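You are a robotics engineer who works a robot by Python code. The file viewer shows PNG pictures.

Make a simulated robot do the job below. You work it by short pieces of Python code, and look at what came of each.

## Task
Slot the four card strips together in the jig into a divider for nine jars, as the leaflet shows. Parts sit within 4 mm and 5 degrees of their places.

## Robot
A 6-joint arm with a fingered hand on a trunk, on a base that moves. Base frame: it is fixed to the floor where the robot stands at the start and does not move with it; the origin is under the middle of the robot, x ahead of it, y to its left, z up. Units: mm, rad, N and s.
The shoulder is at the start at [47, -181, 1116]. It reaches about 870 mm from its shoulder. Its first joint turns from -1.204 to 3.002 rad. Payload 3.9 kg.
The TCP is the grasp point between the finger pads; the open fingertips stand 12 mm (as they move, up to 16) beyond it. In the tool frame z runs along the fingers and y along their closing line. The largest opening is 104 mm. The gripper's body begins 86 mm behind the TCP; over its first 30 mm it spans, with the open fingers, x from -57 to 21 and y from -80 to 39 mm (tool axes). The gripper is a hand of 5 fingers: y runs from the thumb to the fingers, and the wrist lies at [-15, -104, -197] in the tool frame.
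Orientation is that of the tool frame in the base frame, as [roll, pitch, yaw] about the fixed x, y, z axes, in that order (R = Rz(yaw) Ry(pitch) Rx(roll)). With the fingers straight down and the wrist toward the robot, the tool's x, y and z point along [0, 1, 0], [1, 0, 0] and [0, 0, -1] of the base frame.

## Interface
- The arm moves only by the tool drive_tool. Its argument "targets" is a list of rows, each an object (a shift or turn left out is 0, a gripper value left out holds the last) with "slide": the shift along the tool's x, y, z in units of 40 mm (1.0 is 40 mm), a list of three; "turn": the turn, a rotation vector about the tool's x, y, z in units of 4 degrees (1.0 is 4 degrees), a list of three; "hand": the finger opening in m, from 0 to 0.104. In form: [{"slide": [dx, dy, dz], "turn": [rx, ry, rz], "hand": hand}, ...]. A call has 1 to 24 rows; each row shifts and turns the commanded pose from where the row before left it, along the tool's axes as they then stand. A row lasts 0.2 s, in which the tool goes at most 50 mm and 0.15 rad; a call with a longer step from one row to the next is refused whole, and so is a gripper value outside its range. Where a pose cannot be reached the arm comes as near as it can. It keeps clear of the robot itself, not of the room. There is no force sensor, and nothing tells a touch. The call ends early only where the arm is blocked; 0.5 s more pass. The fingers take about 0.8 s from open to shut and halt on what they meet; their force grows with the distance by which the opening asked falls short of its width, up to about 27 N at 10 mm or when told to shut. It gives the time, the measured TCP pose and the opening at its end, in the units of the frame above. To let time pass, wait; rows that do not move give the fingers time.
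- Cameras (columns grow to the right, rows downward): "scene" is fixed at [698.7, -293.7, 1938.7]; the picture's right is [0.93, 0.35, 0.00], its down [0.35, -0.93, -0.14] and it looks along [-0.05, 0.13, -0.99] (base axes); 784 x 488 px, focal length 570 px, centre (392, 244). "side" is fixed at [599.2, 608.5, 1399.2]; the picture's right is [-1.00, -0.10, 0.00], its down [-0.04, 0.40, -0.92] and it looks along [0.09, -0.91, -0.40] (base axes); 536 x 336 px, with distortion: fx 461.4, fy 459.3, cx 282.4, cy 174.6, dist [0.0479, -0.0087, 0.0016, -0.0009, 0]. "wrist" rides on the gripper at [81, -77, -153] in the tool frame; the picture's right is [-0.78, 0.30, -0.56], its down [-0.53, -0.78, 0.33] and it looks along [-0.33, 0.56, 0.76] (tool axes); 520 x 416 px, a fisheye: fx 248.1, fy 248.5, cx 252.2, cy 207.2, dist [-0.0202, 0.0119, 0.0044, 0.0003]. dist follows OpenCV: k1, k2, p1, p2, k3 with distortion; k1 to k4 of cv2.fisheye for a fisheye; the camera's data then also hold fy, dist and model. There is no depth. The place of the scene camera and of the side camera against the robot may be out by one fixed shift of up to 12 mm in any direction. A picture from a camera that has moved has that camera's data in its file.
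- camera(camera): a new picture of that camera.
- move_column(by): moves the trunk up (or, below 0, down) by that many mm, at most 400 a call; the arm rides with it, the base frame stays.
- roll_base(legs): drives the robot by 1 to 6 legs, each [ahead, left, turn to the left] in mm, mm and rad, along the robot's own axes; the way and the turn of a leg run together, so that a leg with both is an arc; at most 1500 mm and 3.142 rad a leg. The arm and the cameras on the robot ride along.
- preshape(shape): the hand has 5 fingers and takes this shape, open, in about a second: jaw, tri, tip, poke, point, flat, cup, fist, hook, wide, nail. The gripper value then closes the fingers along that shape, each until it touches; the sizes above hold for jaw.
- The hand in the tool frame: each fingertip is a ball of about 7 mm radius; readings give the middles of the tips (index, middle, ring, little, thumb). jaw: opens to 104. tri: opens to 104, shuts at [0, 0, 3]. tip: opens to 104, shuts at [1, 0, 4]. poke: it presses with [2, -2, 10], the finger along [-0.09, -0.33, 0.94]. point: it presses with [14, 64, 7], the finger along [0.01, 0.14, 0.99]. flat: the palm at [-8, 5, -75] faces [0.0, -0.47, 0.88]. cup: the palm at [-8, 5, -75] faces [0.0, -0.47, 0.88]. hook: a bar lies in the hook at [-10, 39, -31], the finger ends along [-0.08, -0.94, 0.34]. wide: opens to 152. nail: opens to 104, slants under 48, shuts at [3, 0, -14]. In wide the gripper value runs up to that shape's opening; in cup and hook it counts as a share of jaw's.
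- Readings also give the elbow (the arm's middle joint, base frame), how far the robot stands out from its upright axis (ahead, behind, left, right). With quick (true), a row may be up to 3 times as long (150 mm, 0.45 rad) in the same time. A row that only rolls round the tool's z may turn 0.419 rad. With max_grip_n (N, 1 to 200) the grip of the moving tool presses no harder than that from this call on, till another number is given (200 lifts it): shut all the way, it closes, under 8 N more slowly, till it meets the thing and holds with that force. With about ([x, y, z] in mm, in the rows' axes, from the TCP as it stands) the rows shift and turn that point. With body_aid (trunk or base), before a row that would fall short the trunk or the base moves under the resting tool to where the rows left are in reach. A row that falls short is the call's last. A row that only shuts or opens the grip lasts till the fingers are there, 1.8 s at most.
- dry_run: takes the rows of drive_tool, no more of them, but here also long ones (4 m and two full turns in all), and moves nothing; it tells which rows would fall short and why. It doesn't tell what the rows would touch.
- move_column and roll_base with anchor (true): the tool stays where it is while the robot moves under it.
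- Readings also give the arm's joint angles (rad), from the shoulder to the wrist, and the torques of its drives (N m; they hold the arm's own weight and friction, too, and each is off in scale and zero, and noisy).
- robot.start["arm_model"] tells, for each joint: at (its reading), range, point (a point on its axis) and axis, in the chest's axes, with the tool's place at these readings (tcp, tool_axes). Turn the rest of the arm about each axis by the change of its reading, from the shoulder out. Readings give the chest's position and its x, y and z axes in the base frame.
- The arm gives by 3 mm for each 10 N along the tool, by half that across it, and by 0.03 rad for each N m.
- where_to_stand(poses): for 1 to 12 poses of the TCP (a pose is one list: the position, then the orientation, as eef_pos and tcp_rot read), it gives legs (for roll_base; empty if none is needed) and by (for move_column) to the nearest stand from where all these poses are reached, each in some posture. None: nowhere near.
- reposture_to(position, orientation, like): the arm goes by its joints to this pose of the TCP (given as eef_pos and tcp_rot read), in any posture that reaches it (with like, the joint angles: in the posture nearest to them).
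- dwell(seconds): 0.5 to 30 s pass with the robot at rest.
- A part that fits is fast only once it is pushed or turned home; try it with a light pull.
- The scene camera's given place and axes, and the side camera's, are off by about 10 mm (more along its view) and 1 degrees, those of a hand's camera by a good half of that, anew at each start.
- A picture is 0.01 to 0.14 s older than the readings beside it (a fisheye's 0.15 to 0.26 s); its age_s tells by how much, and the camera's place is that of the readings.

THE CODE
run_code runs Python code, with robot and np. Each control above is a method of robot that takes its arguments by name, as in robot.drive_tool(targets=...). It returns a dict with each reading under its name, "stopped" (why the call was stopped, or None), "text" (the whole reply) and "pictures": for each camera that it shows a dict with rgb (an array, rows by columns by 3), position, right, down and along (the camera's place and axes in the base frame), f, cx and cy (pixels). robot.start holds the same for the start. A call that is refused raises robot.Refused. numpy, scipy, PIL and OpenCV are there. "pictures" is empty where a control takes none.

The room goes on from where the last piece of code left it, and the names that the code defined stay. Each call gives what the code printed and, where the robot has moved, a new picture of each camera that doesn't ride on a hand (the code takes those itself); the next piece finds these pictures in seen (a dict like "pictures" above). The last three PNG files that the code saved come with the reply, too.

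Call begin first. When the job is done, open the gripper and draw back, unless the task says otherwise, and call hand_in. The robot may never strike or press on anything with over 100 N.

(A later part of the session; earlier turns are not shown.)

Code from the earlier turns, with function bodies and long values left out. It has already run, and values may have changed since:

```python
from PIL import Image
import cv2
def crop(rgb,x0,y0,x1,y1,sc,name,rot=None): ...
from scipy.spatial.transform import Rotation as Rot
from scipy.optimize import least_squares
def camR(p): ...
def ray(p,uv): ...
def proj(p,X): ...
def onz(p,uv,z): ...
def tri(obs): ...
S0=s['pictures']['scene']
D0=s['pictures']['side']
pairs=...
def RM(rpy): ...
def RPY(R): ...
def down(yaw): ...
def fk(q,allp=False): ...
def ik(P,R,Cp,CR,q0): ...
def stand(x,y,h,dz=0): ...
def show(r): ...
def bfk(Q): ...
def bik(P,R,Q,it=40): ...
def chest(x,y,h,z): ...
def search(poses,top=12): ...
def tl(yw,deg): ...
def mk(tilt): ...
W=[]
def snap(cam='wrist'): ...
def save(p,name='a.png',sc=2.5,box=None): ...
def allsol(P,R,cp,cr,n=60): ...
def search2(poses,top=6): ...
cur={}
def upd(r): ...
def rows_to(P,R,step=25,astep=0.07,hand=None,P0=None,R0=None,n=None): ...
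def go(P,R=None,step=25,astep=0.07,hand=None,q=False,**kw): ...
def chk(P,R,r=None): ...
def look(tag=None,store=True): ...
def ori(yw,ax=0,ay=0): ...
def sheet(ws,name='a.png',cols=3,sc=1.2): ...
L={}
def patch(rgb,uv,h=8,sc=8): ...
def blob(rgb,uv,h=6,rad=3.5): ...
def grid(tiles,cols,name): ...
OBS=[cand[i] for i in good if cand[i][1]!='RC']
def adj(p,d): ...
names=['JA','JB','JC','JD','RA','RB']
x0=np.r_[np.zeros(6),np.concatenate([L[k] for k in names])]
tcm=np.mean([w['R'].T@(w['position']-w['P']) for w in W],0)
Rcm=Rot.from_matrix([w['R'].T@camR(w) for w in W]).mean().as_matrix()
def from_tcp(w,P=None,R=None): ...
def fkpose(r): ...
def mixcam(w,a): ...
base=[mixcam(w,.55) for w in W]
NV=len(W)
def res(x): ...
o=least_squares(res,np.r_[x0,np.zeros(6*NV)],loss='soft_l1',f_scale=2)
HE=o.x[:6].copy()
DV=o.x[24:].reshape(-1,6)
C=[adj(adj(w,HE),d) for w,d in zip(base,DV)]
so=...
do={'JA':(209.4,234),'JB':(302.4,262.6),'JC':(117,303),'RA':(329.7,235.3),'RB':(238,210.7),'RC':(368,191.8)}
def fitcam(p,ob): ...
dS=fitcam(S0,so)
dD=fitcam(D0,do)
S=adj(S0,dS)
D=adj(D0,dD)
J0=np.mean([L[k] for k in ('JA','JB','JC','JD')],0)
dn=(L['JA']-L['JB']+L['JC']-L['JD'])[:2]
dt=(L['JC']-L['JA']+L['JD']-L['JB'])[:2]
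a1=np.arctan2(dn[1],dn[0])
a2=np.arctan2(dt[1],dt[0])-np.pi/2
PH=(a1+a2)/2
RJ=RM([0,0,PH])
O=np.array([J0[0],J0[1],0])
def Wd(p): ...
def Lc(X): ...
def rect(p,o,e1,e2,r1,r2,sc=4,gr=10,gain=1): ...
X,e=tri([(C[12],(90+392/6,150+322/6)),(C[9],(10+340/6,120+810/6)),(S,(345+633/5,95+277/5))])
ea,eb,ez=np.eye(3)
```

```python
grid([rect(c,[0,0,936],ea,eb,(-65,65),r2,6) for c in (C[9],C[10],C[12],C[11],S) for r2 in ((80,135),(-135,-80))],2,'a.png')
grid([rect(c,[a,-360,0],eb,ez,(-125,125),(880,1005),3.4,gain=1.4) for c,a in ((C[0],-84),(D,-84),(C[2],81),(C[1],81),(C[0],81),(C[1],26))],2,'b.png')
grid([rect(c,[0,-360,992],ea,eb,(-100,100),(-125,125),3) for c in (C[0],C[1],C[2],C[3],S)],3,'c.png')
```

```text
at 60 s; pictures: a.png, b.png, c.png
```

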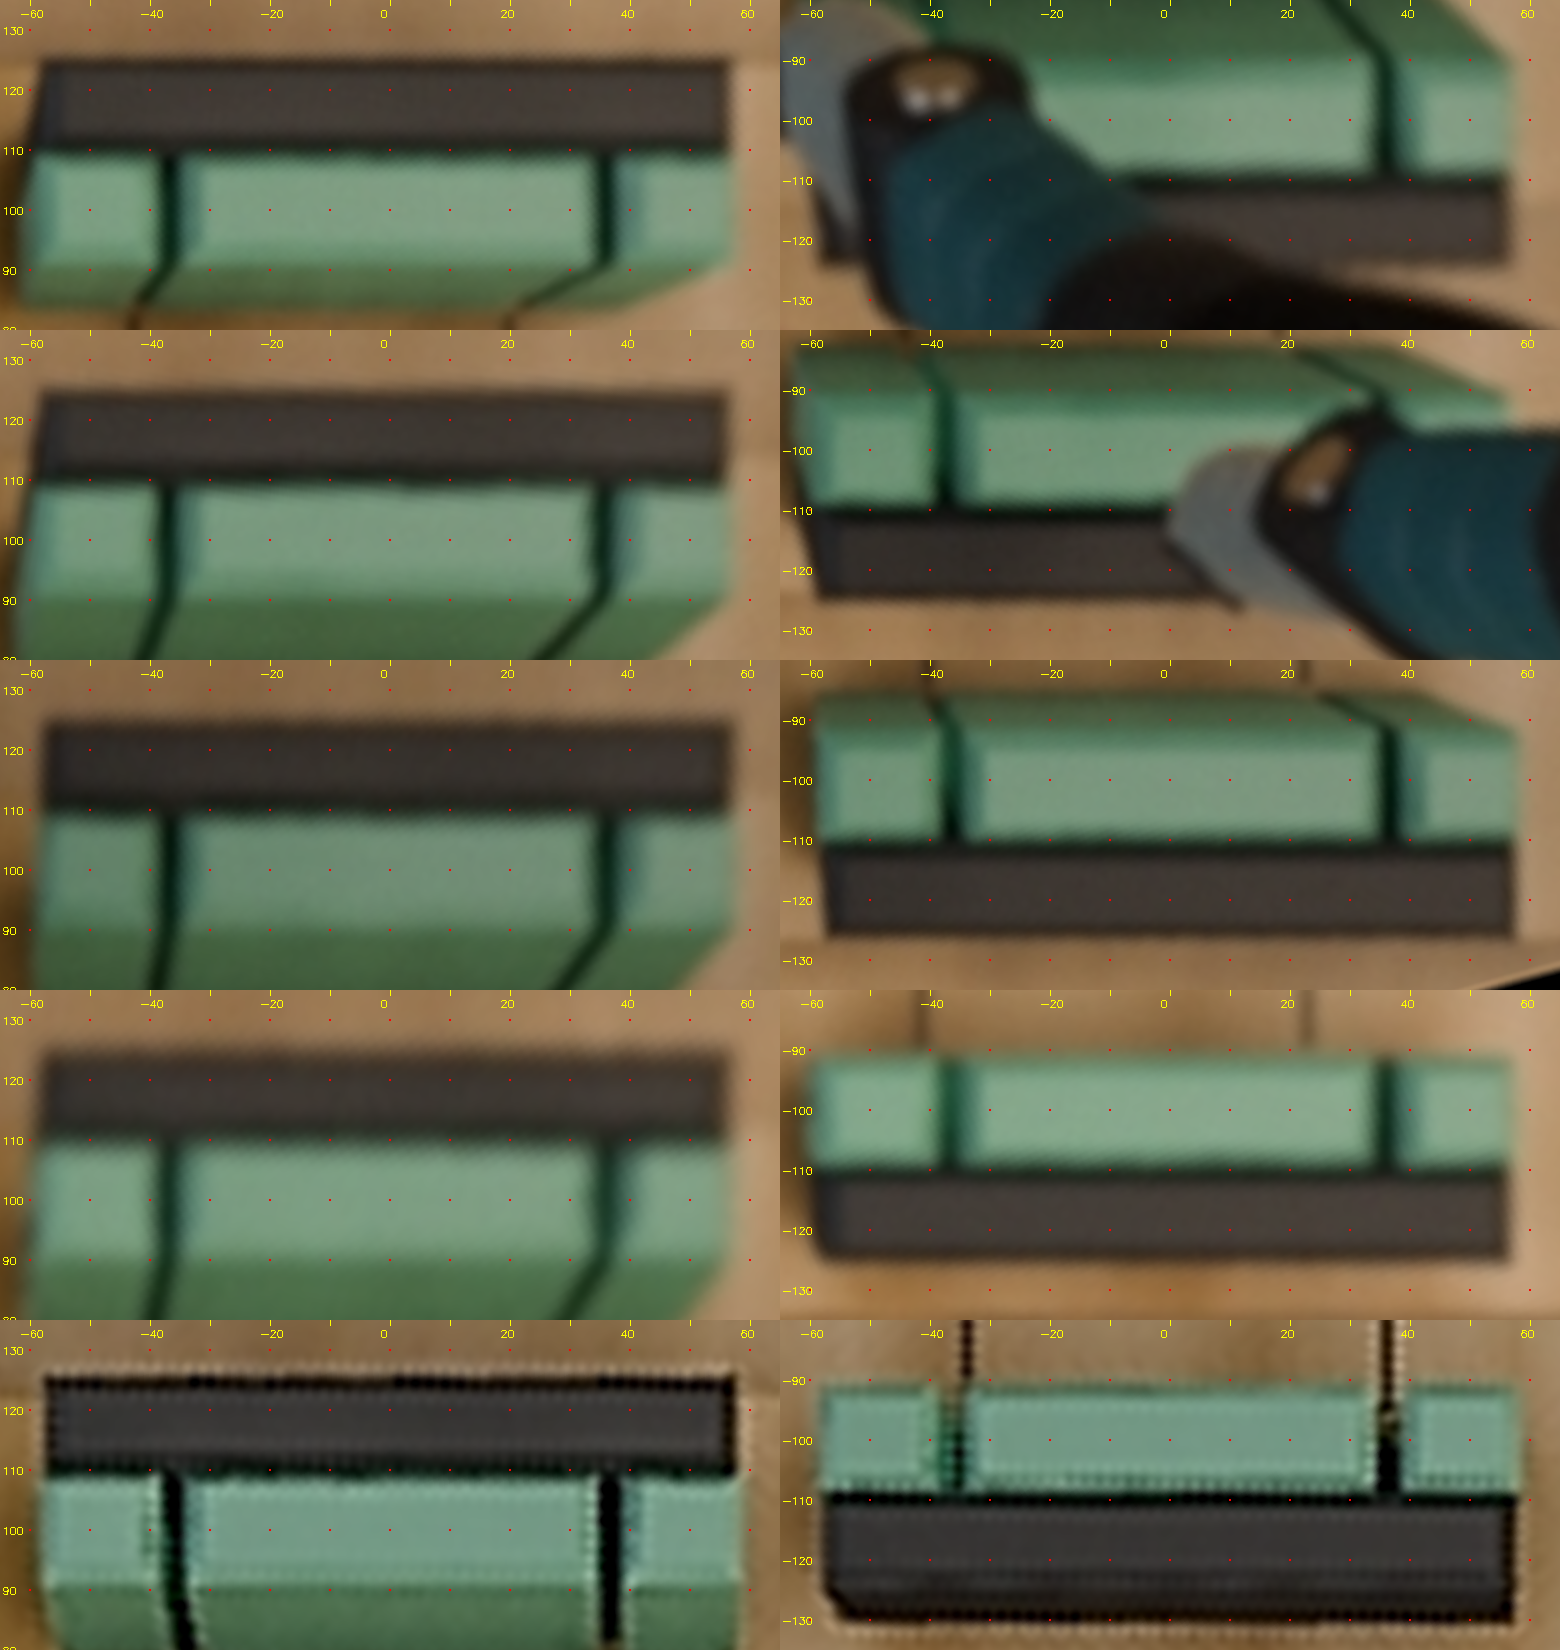

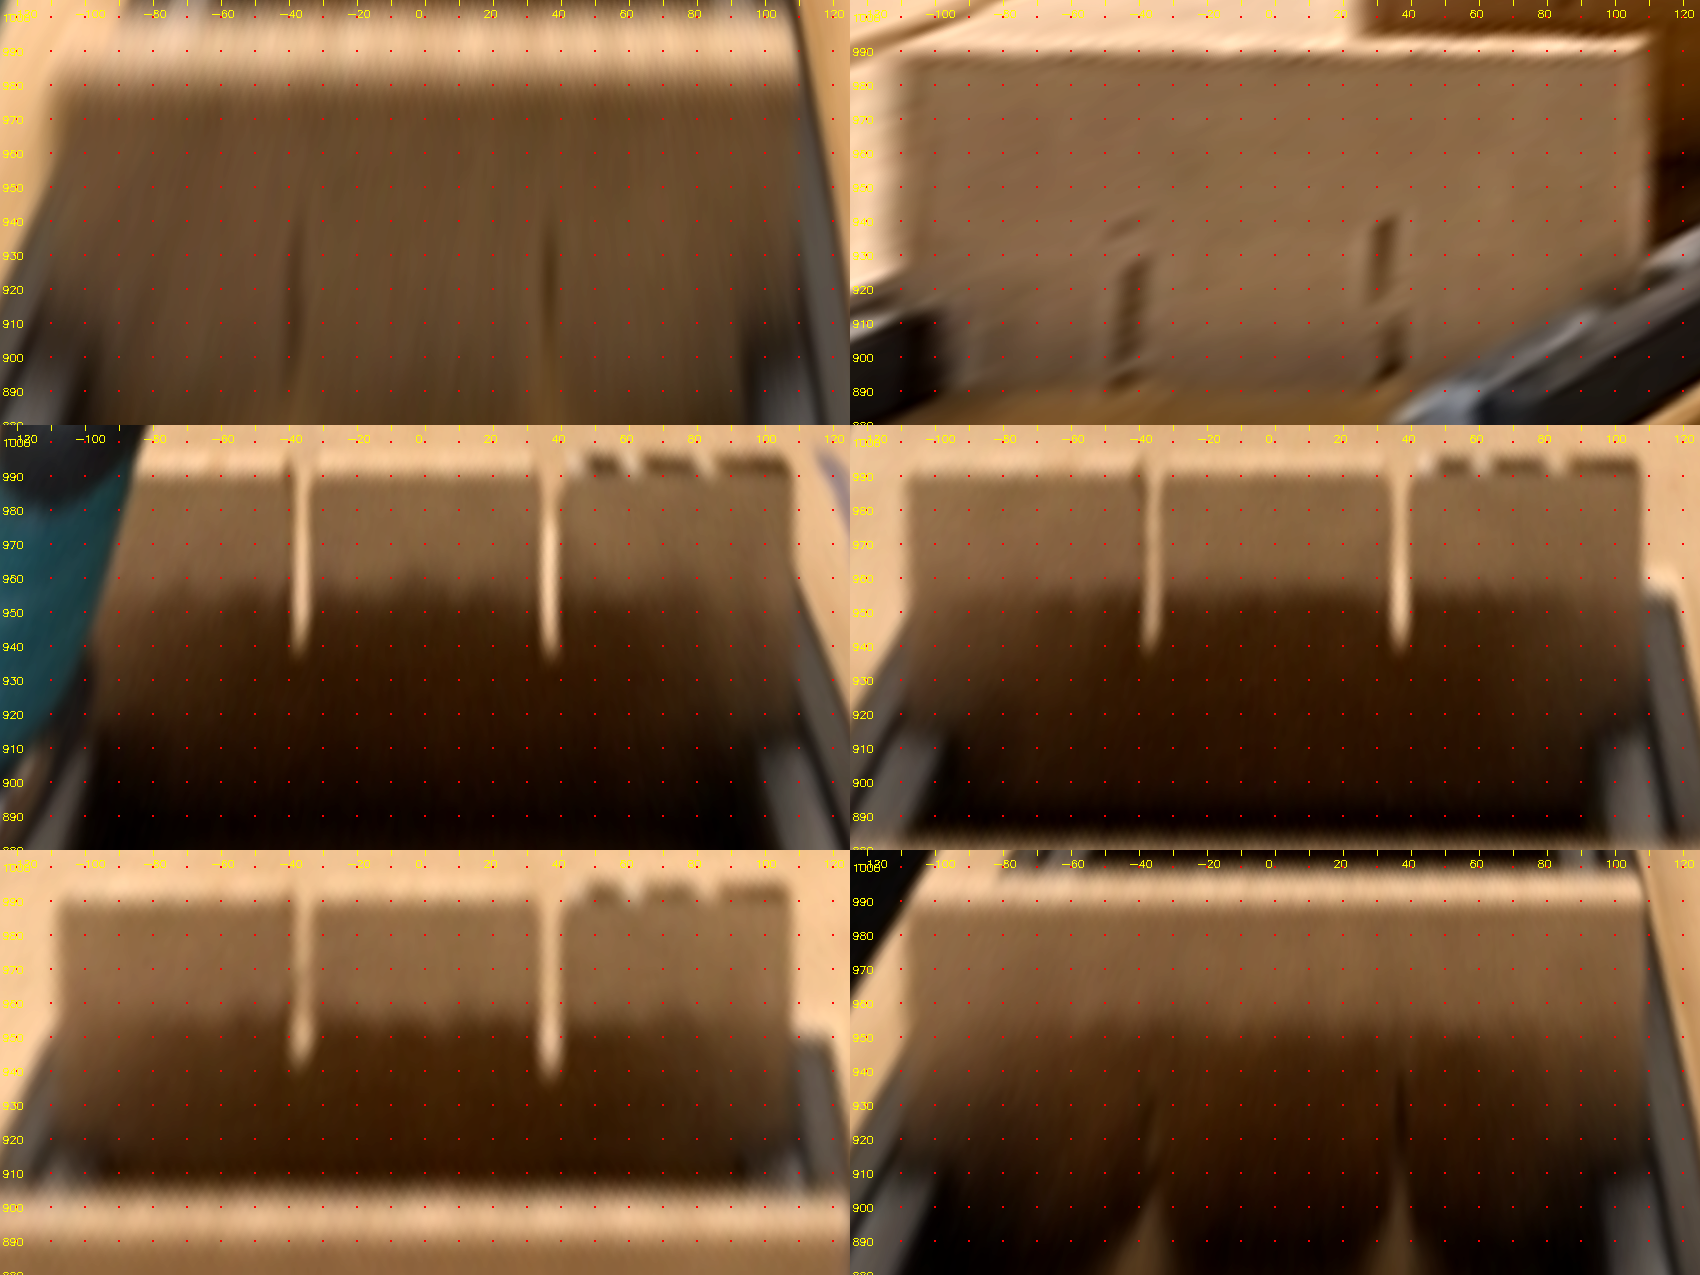

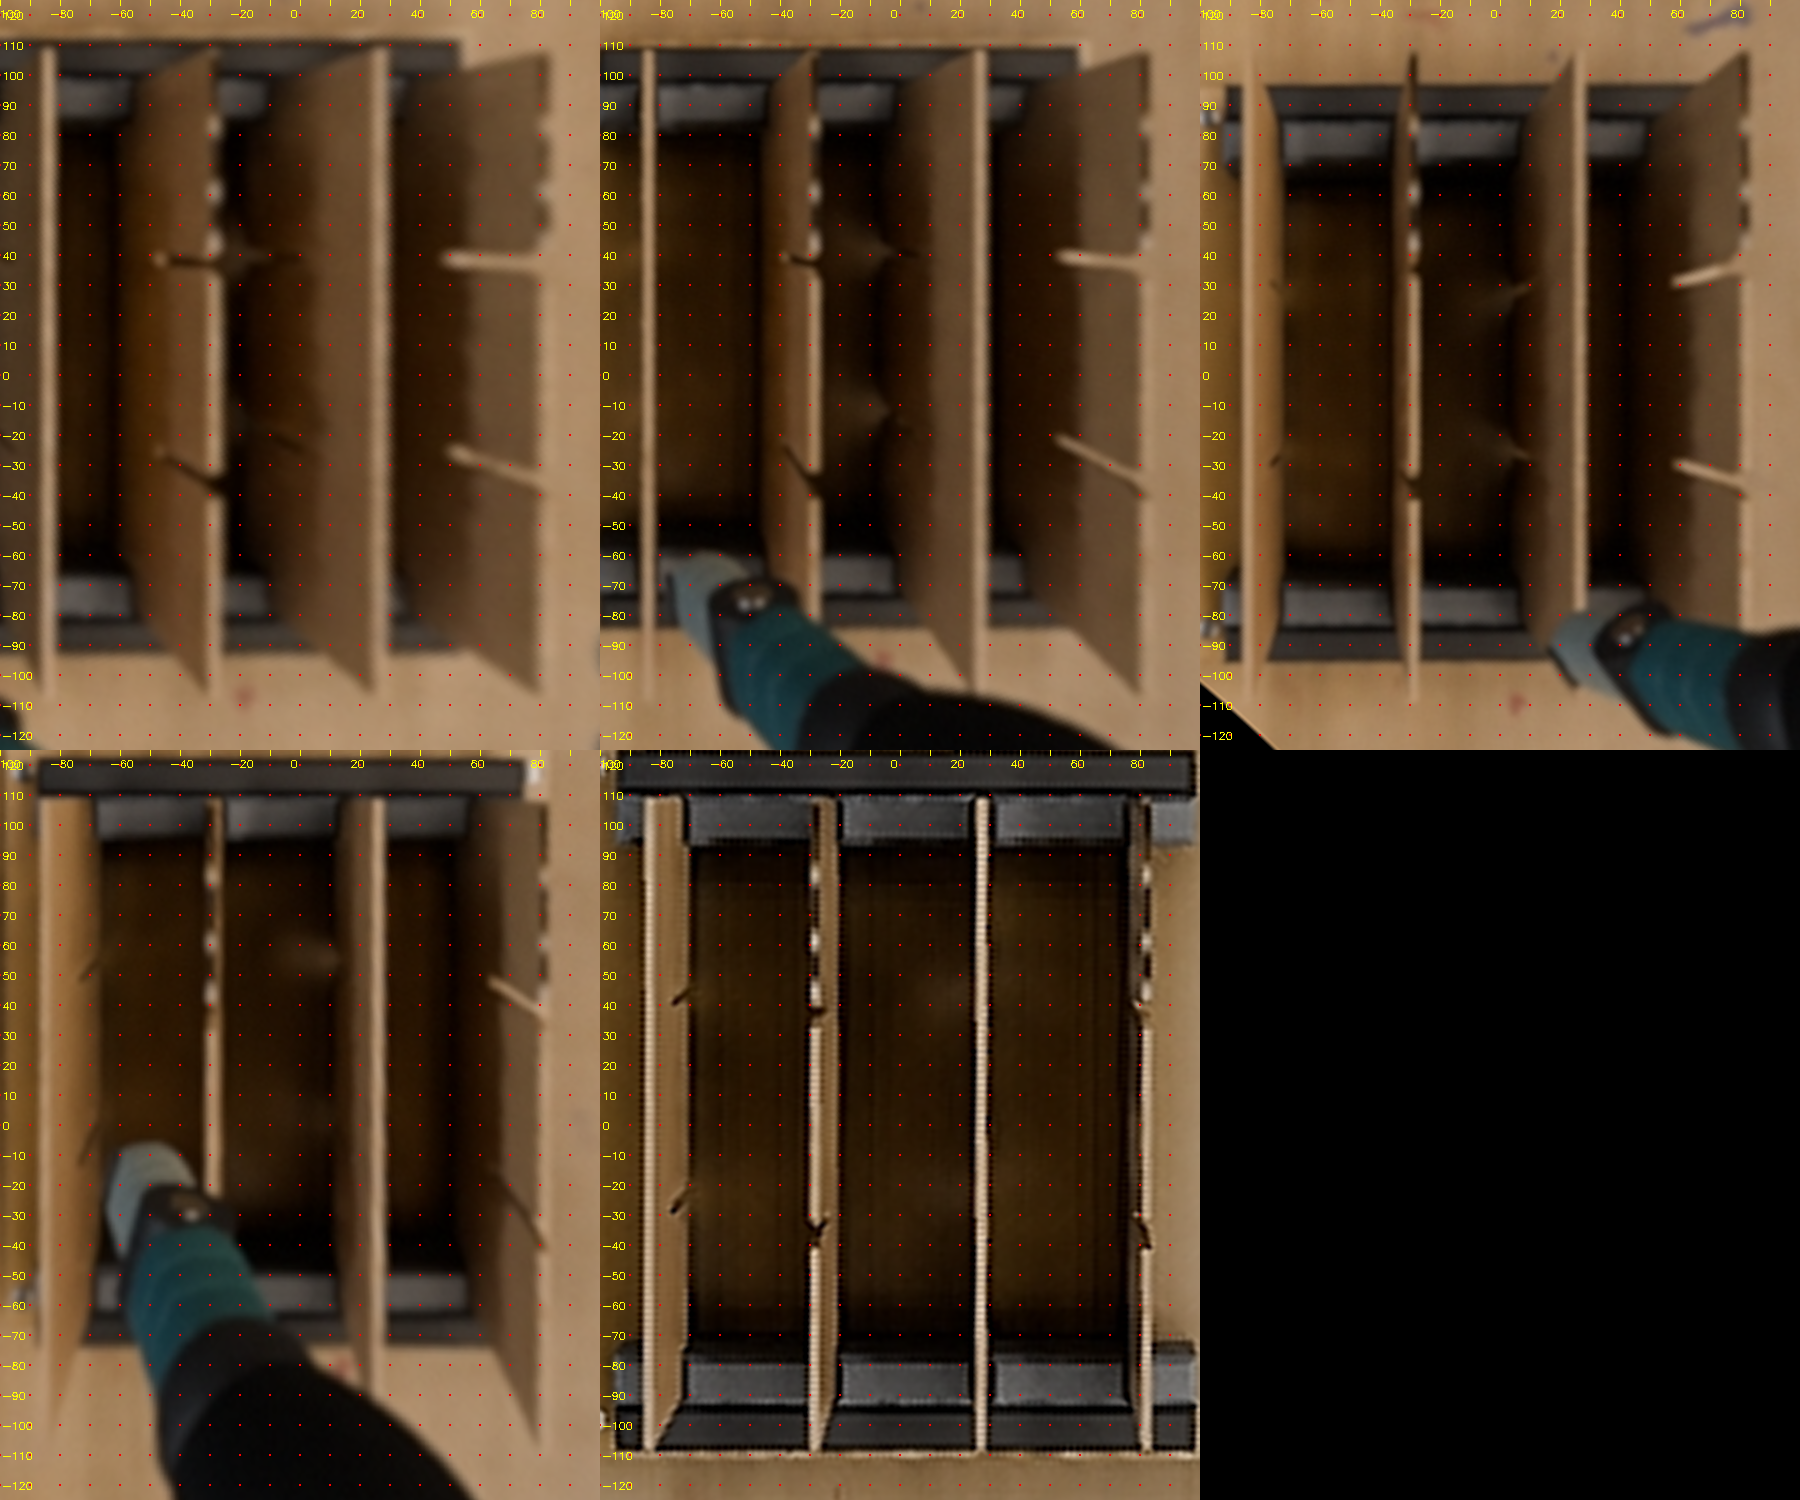

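```python
YL=np.pi/2+PH;YC=YL+np.pi/2
def hand(h,n=4,**kw):
    r=upd(robot.drive_tool(targets=[{'hand':h}]*n,**kw));return r
r=go(Wd([0,40,1080]),down(YL))
tiles=[];t2=[]
for shp in ('jaw','tri'):
    r=upd(robot.preshape(shape=shp))
    for h in (0.026,0.004):
        r=hand(h);print(shp,h,r['finger_gap'],r['fingertips'])
        w=look(store=False);d=snap('side')
        tiles.append(cv2.resize(w['rgb'][130:400,200:470],None,fx=3,fy=3,interpolation=cv2.INTER_CUBIC))
        u,v=proj(D,cur['P']).astype(int);t2.append(cv2.resize(d['rgb'][v-100:v+30,u-60:u+70],None,fx=6,fy=6,interpolation=cv2.INTER_CUBIC))
grid(tiles,2,'a.png');grid(t2,2,'b.png')
```

```text
t 61.2 stop None pos [780.7, -16.1, 1080.2] rot [-3.138, -0.002, 1.157] gap 103.7 q [0.682, 0.182, 0.0, 1.546, -0.253, -1.712, 0.583]
jaw 0.026 26.3 [[6.3, 19.8, 4.3], [-10.8, 20.1, 3.7], [-27.4, 20.7, -0.5], [-42.6, 21.9, -12.0], [0.1, -20.9, 2.7]]
jaw 0.004 4.4 [[5.7, 8.6, 4.0], [-10.7, 8.8, 3.9], [-27.2, 9.2, 0.2], [-43.3, 10.7, -11.7], [0.4, -9.6, 3.0]]
tri 0.026 23.6 [[8.6, 19.3, 4.3], [-9.5, 20.3, 4.0], [-25.4, -7.3, -54.7], [-35.5, -7.8, -61.6], [-0.2, -19.3, 3.2]]
tri 0.004 3.9 [[9.2, 9.8, 4.0], [-9.0, 9.1, 3.9], [-25.4, -7.3, -54.7], [-35.5, -7.8, -61.6], [-0.4, -11.0, 2.1]]
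at 73 s; pictures: scene, side, a.png, b.png
```

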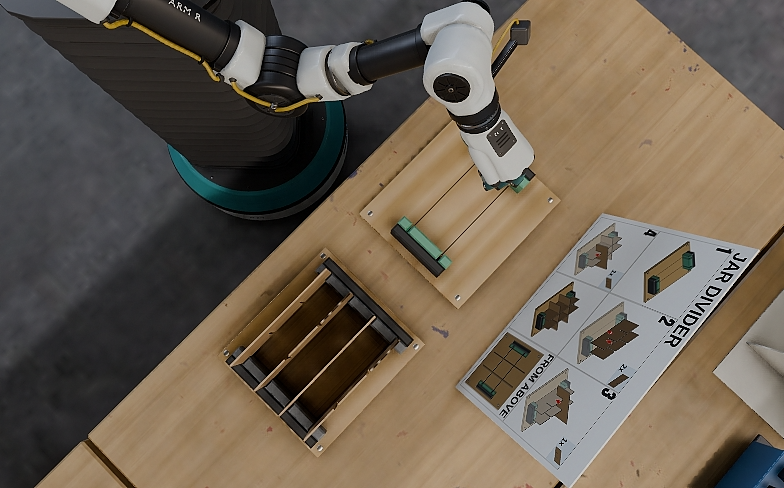

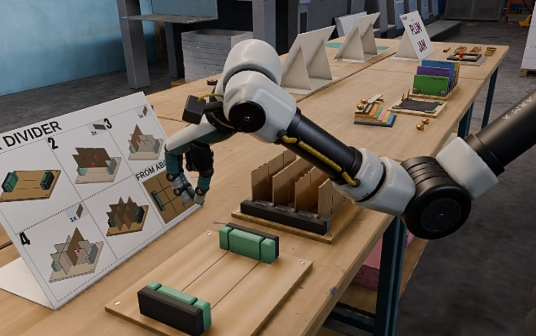

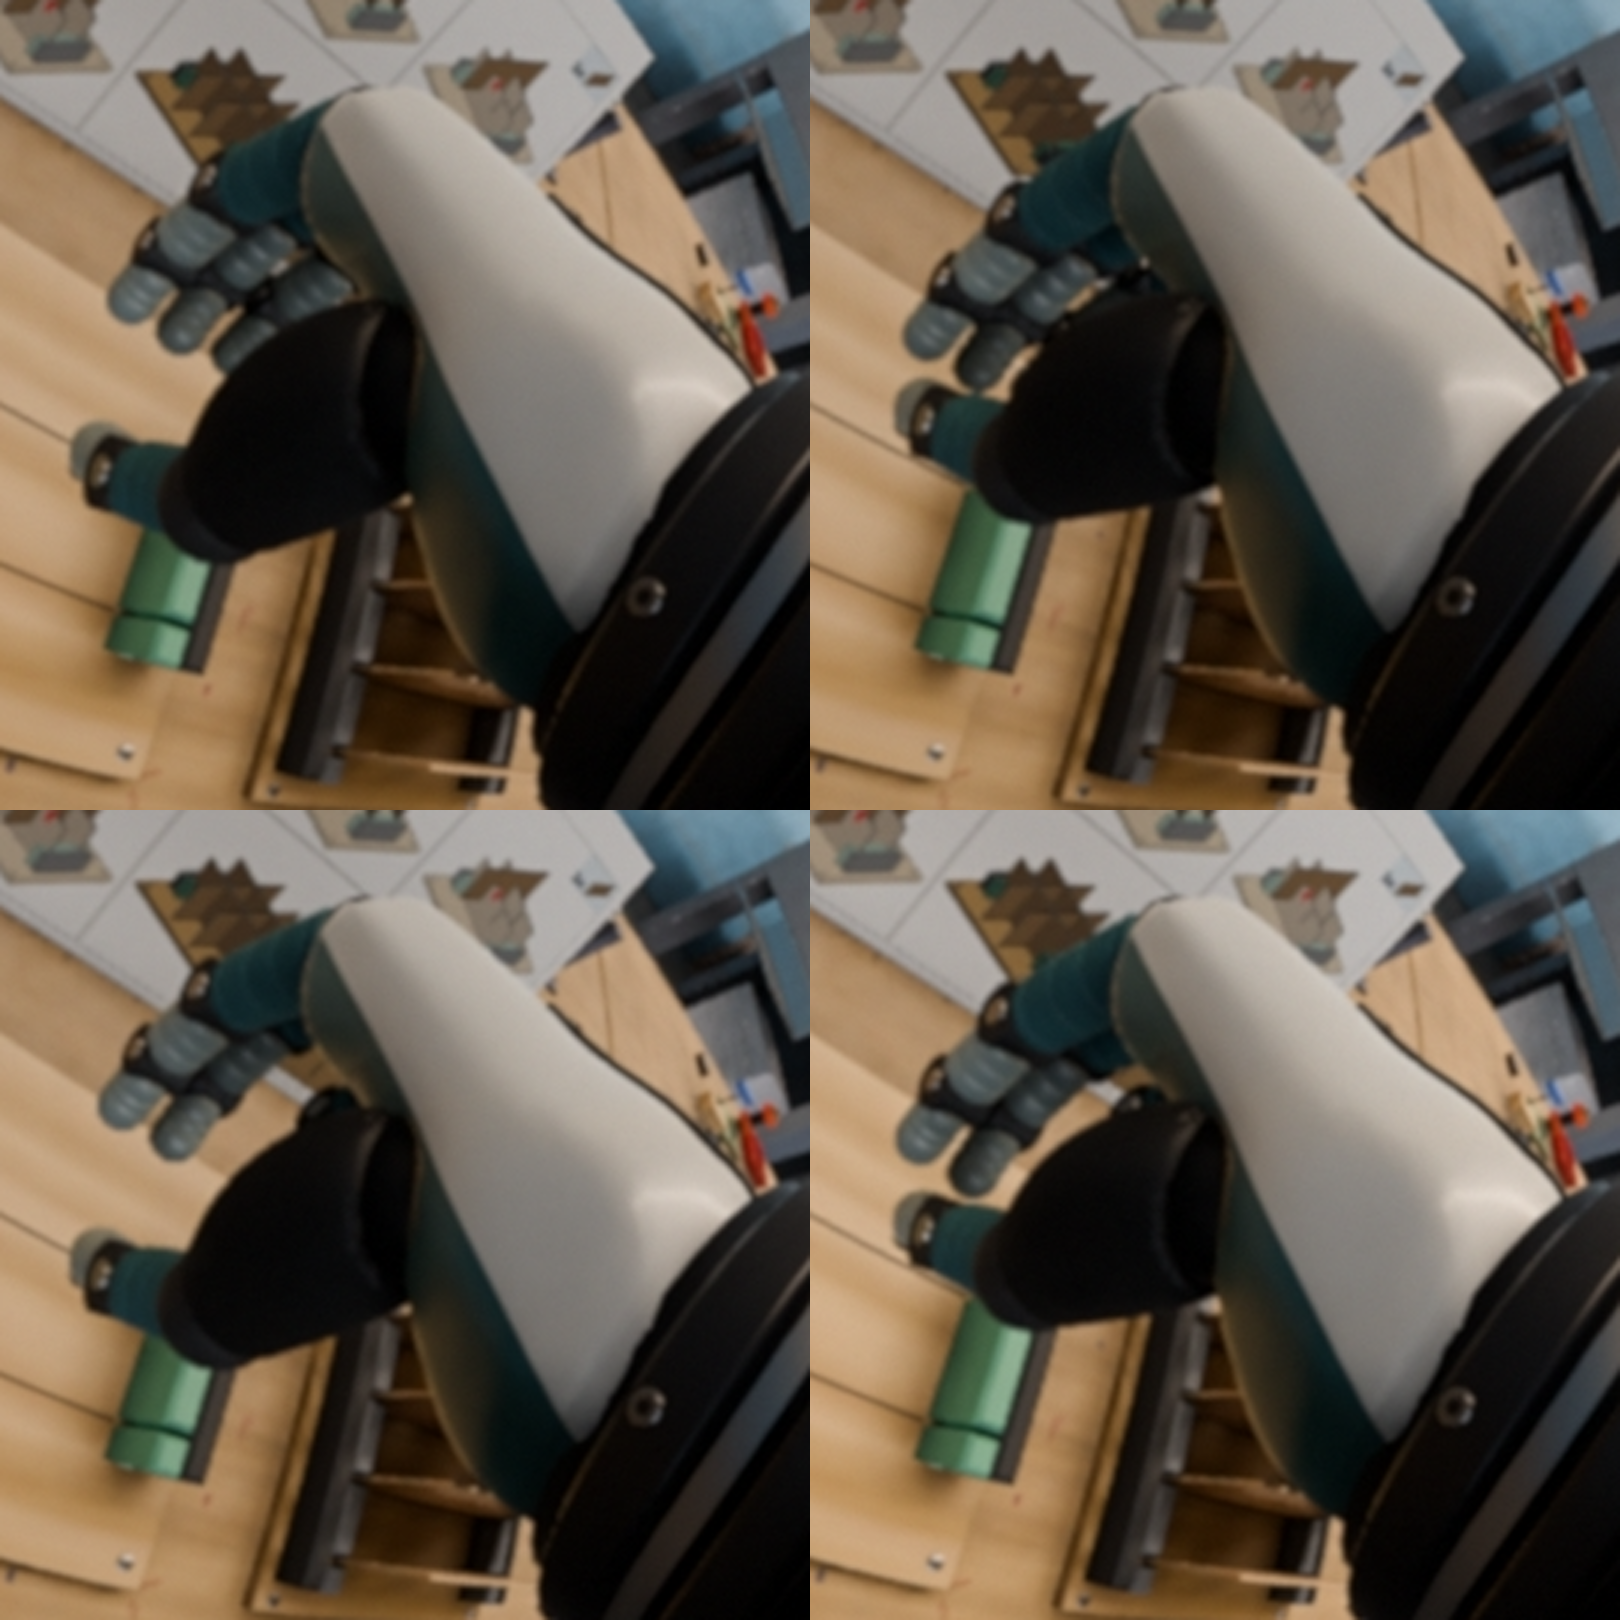

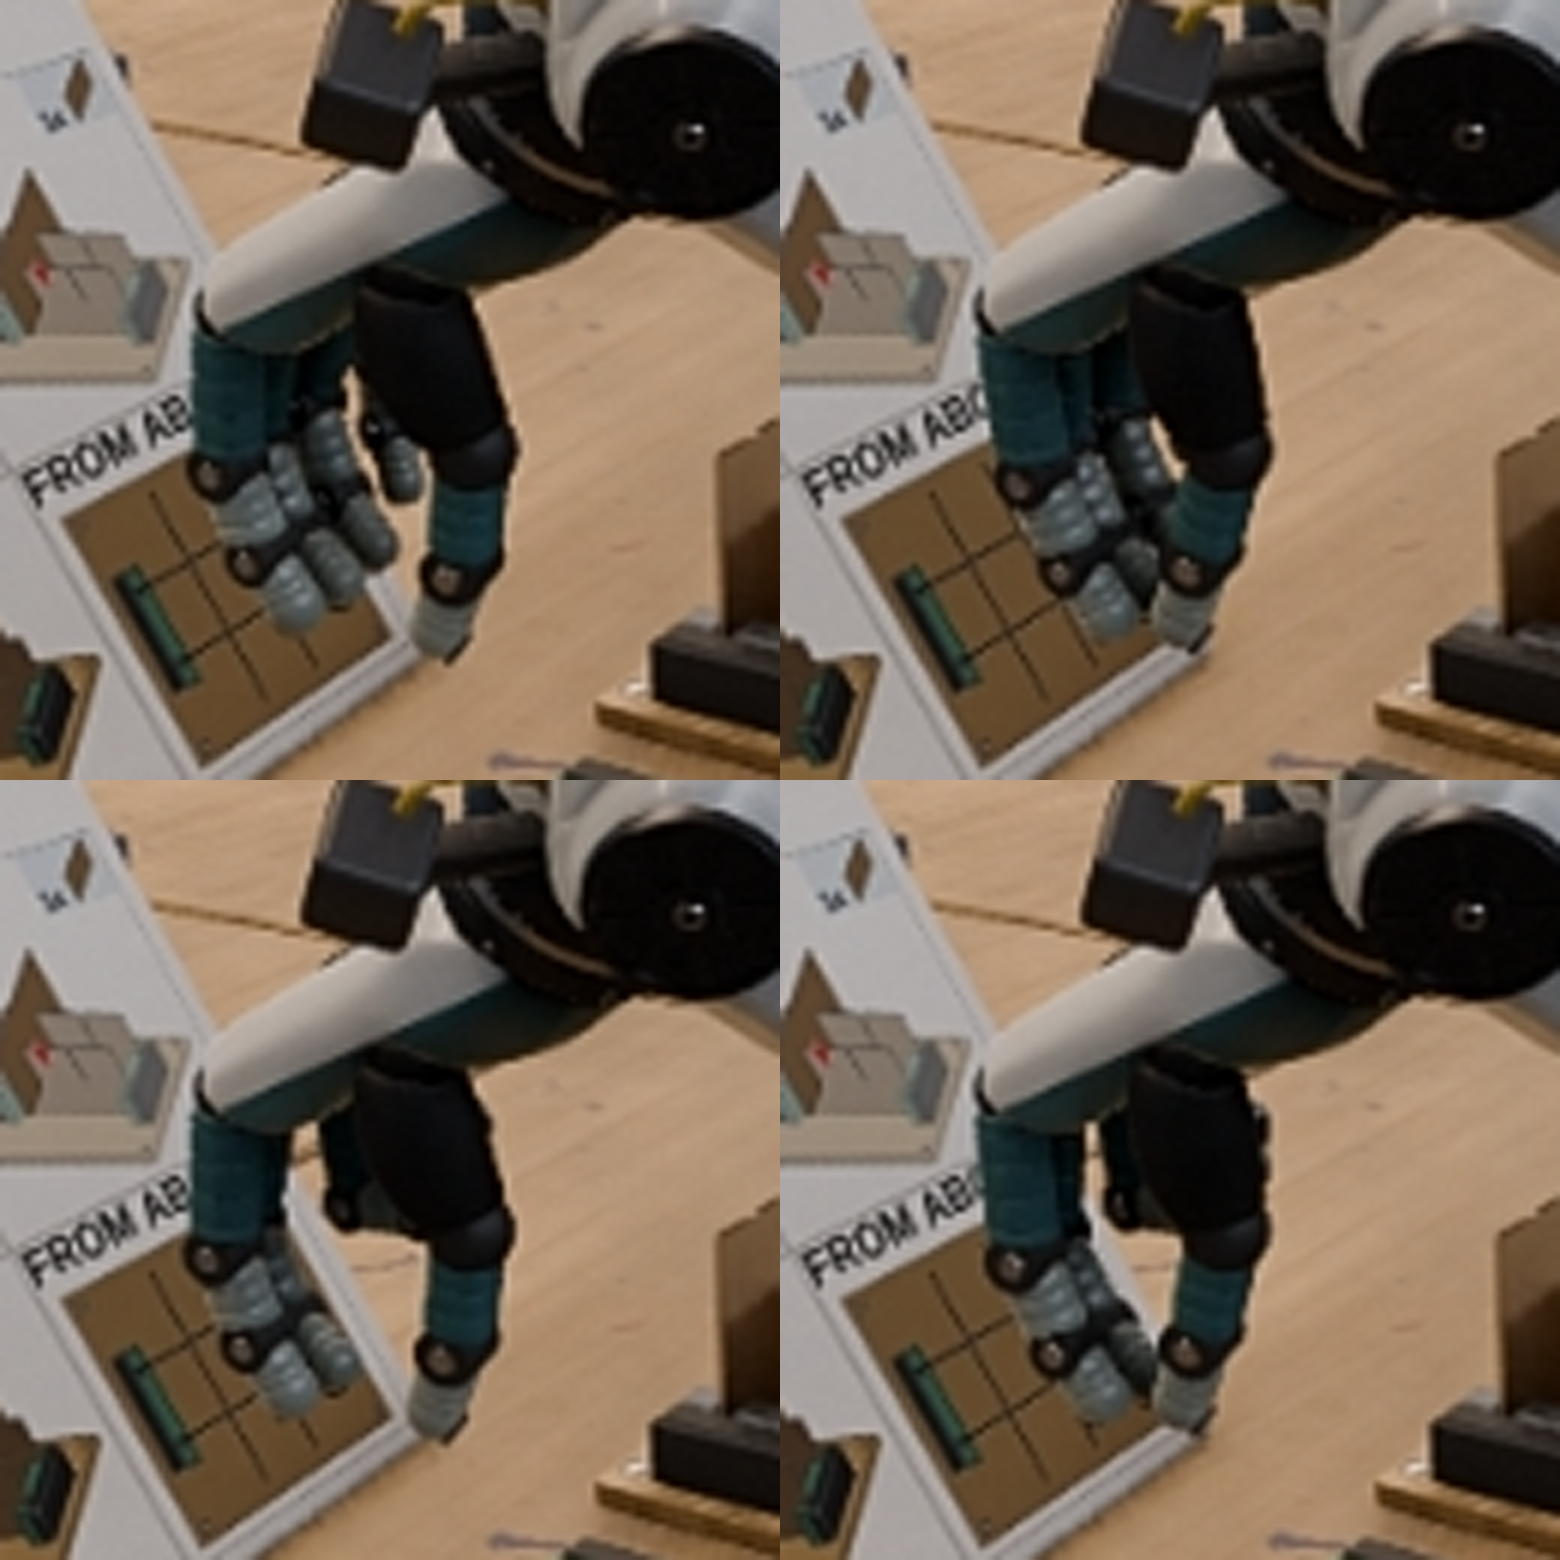

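```python
def cal(w): return adj(mixcam(w,.55),HE)
def toolpose(c):
    # tool pose that belongs to a calibrated camera pose
    Rd=Rot.from_rotvec(HE[3:]/1000).as_matrix();Rn=camR(c)@Rd.T;pn=c['position']-Rn@HE[:3]
    R=Rn@Rcm.T;return pn-R@tcm,R
def fixed(name):
    p=snap(name);return adj(p,dS if name=='scene' else dD)
def zoom(c,box,sc,lines=(),circ=(),gain=1):
    x0,y0,x1,y1=box
    M=np.array([[1/sc,0,x0-0.5+0.5/sc],[0,1/sc,y0-0.5+0.5/sc]])
    im=cv2.warpAffine(c['rgb'],M,(int((x1-x0)*sc),int((y1-y0)*sc)),flags=cv2.INTER_CUBIC|cv2.WARP_INVERSE_MAP)
    im=np.clip(im*float(gain),0,255).astype('u1')
    for A,B,col in lines:
        n=max(2,int(np.linalg.norm(np.array(A)-B)/2.5))
        uv=(proj(c,np.linspace(A,B,n))-[x0,y0])*sc-.5
        for u,v in uv: cv2.circle(im,(int(round(u*16)),int(round(v*16))),14,col,-1,cv2.LINE_AA,4)
    for X,rad in circ:
        d=X-c['position'];d/=np.linalg.norm(d);e1=np.cross(d,[1,0,0]);e1/=np.linalg.norm(e1);e2=np.cross(d,e1)
        t=np.linspace(0,2*np.pi,24)[:,None];uv=(proj(c,X+rad*(np.cos(t)*e1+np.sin(t)*e2))-[x0,y0])*sc-.5
        for u,v in uv: cv2.circle(im,(int(round(u*16)),int(round(v*16))),14,(255,0,0),-1,cv2.LINE_AA,4)
    return im
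def around(c,X,h,sc,**k):
    u,v=proj(c,X).astype(int);return zoom(c,(u-h,v-h,u+h,v+h),sc,**k)
r=hand(0.026);w=look(store=False);c=cal(w);P,R=toolpose(c);print(P,cur['P'])
tips=[(P+R@np.array(cur['r']['fingertips'][i]),7) for i in (0,1,4)]
grid([around(c,P,50,7,circ=tips),around(fixed('side'),P,35,10,circ=tips)],2,'a.png')
```

```text
[ 780.9   -16.59 1080.56] [ 781.2  -16.2 1080.1]
at 75 s; pictures: scene, side, a.png
```

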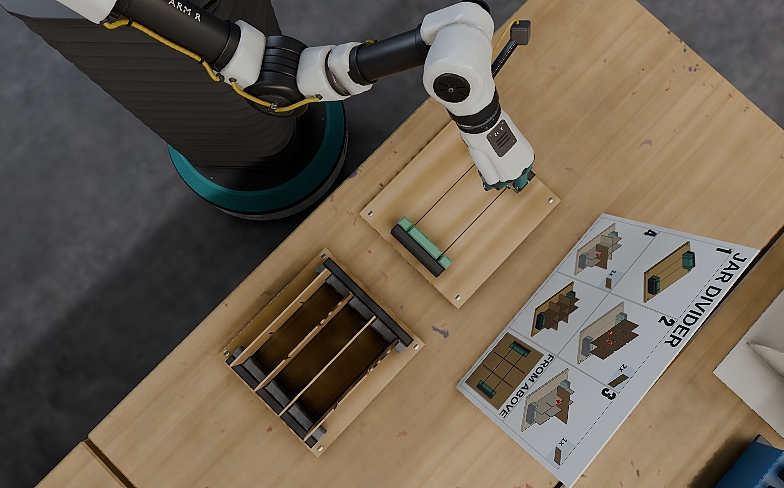

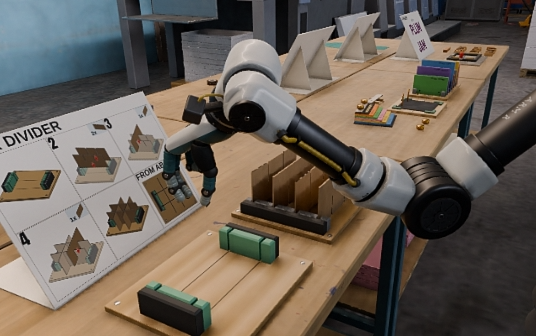

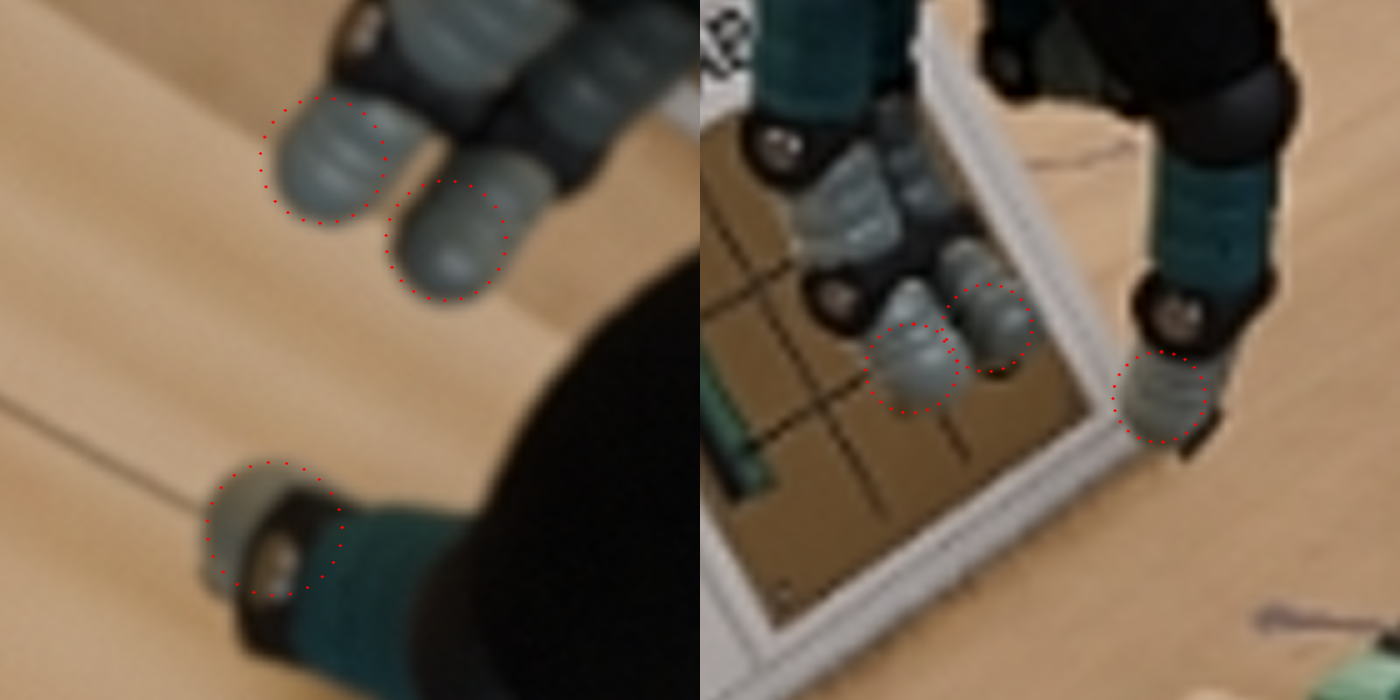

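```python
def goL(p,R=None,check=True,**k):
    R=cur['R'] if R is None else R
    if check:
        c=chk(Wd(p),R)
        if not c[0]: raise Exception('unreachable '+str(c))
    r=go(Wd(p),R,q=True,**k);st();return r
def st():
    r=cur['r'];print('t',r['t'],'stop',r['stopped'],'L',Lc(cur['P']),'rot(deg,local)',np.degrees(Rot.from_matrix(RJ.T@cur['R']@(RJ.T@down(YL if abs(RPY(cur['R'])[2]-YL)<.8 else YC)).T).as_rotvec()),'gap',r['finger_gap'],'q',r['joint angles'])
def heading(h):
    r=upd(robot.roll_base(legs=[[0,0,float(h-cur['r']['robot x, y, heading'][2])]],anchor=True));print(r['robot x, y, heading']);st();return r
goL([20,-150,1110],down(YL))
heading(-0.1)
goL([81.5,-360,1040],down(YL))
w=look();c=cal(w);P,R=toolpose(c);print(Lc(P))
RA_=[-83.8,-28.7,26.5,81.5];RB_=-360
ln=[(Wd([a+s_,RB_-108.3,992]),Wd([a+s_,RB_+108.3,992]),(0,255,0)) for a in RA_ for s_ in (-2,2)]
Image.fromarray(zoom(c,(60,100,420,416),4.5,lines=ln)).save('a.png')
```

```text
t 78.1 stop None L [  19.82 -149.81 1111.7 ] rot(deg,local) [0.11 0.03 0.37] gap 24.8 q [0.272, 0.993, 0.0, 1.901, 0.543, -1.641, 0.915]
[120.3, 134.0, -0.097]
t 82.3 stop None L [  21.45 -148.56 1111.1 ] rot(deg,local) [-0.06  0.03 -0.03] gap 24.8 q [0.852, 0.019, 0.0, 1.391, -0.169, -1.614, 0.237]
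t 85.4 stop None L [  80.8  -360.25 1039.8 ] rot(deg,local) [-0.06  0.03 -0.03] gap 24.8 q [0.852, 0.463, 0.0, 1.038, 0.272, -1.278, 0.065]
[  80.38 -360.19 1039.82]
at 86 s; pictures: scene, side, a.png
```

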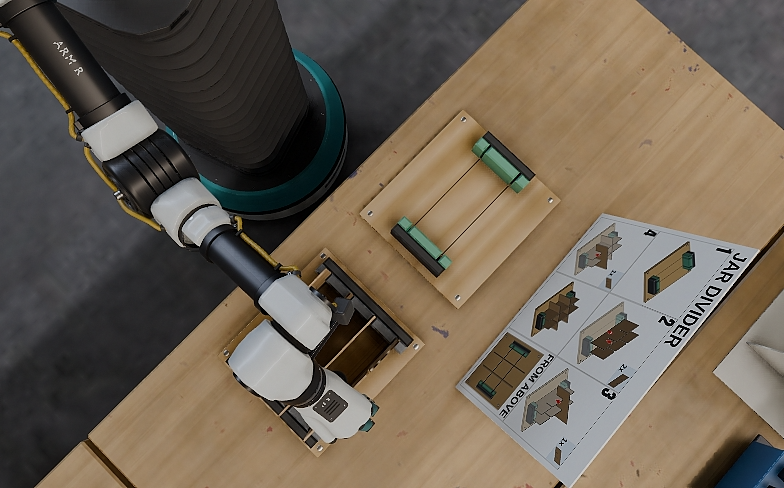

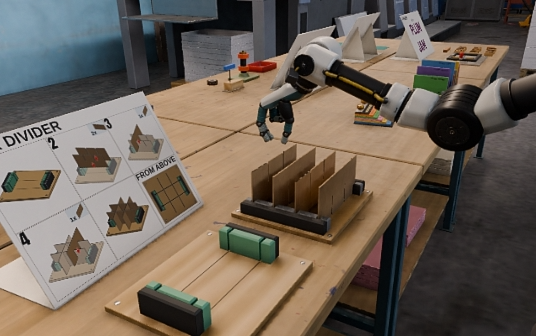

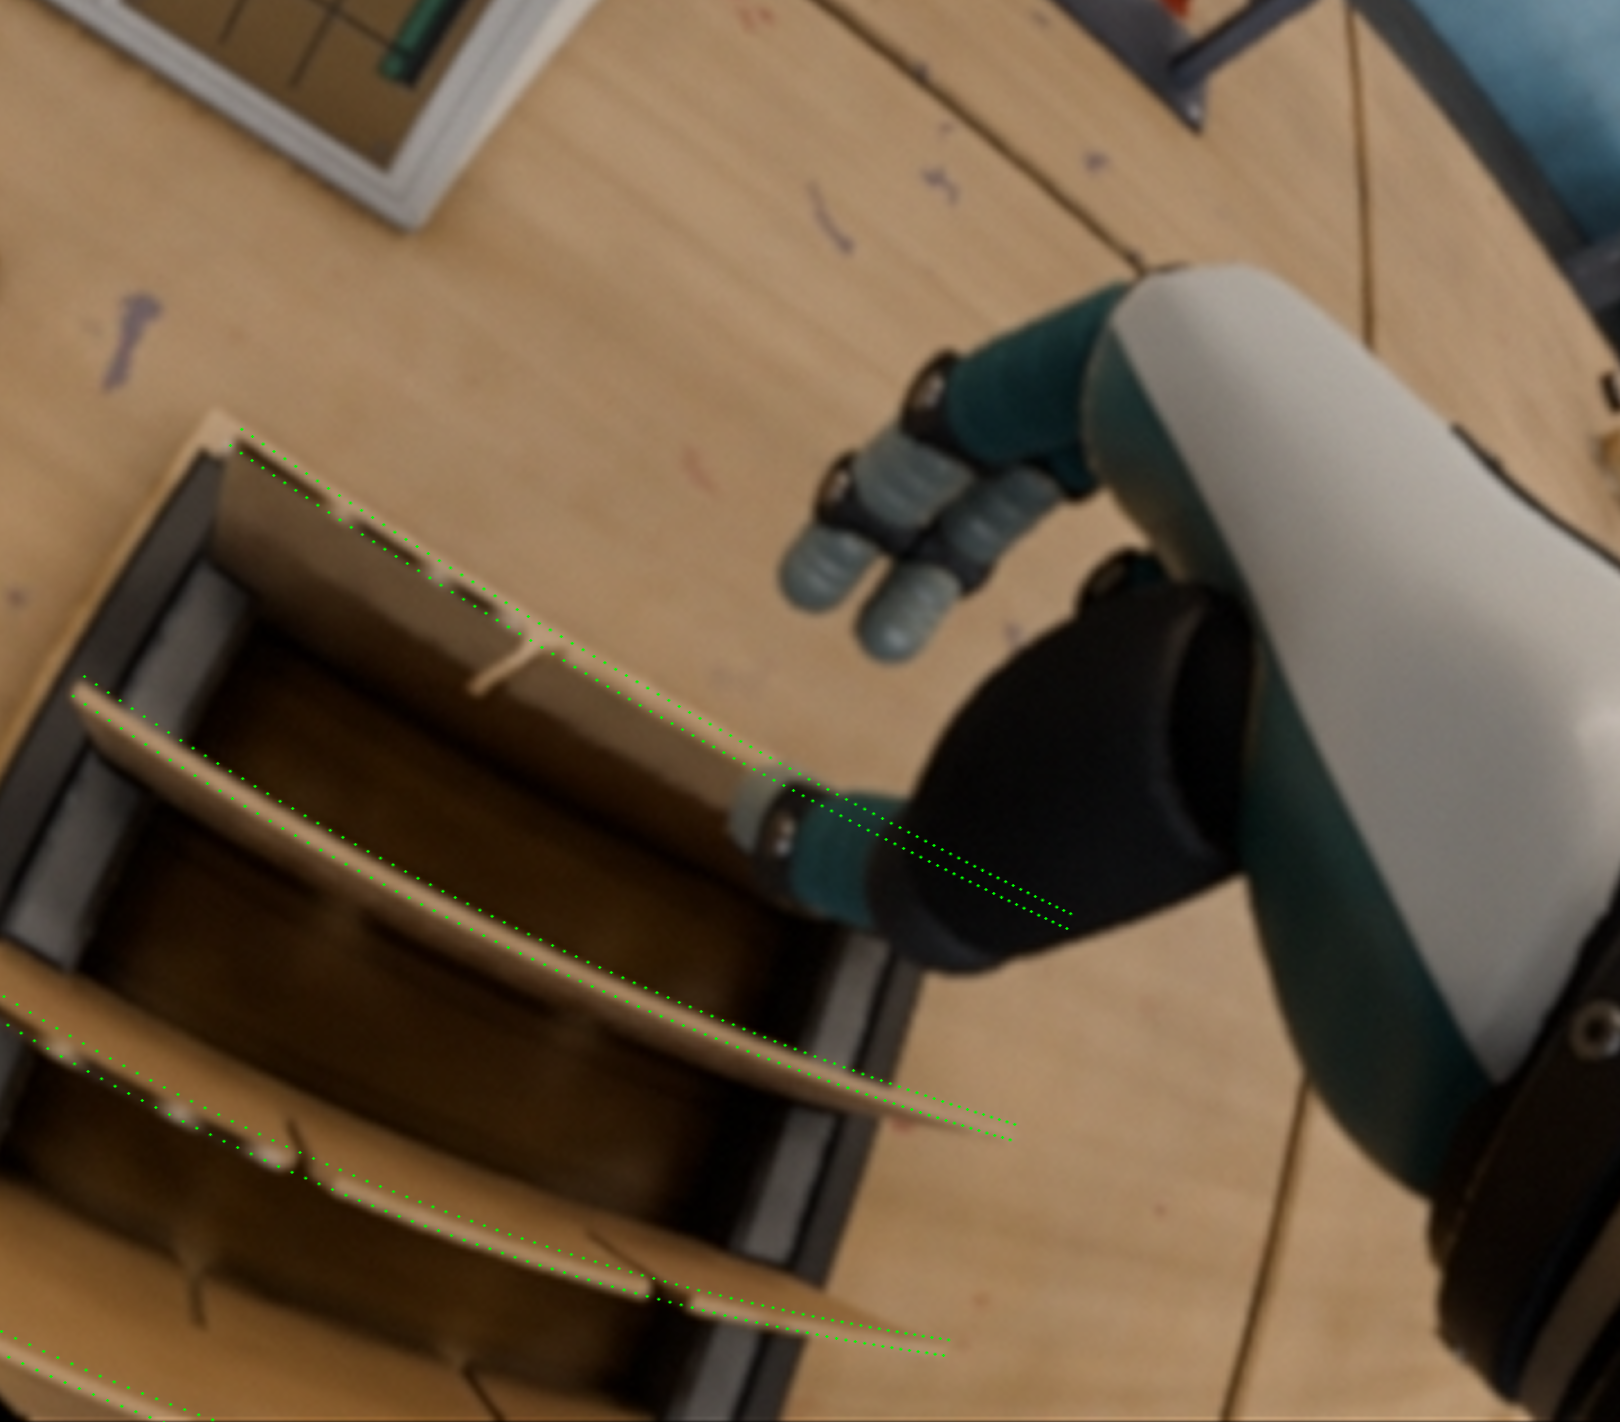

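```python
goL([81.5,-360,1005],down(YL),step=15)
goL([81.3,-360,977],down(YL),step=10)
w=look();c=cal(w);P,R=toolpose(c);print(Lc(P),cur['r']['fingertips'])
Wpre=w
Image.fromarray(zoom(c,(60,100,420,416),3.5,lines=ln)).save('a.png')
Image.fromarray(around(fixed('side'),P,70,6)).save('b.png')
```

```text
t 87.0 stop None L [  80.93 -359.54 1005.9 ] rot(deg,local) [-0.06  0.03 -0.03] gap 24.8 q [0.819, 0.45, 0.0, 0.984, 0.272, -1.192, 0.061]
t 88.1 stop None L [  82.18 -359.65  978.1 ] rot(deg,local) [-0.06  0.03 -0.03] gap 24.8 q [0.81, 0.435, 0.0, 0.911, 0.267, -1.11, 0.049]
[  81.71 -359.92  977.02] [[9.8, 19.8, 2.9], [-8.9, 20.4, 4.0], [-25.4, -7.3, -54.7], [-35.5, -7.8, -61.6], [0.0, -21.1, 2.6]]
at 89 s; pictures: scene, side, a.png, b.png
```

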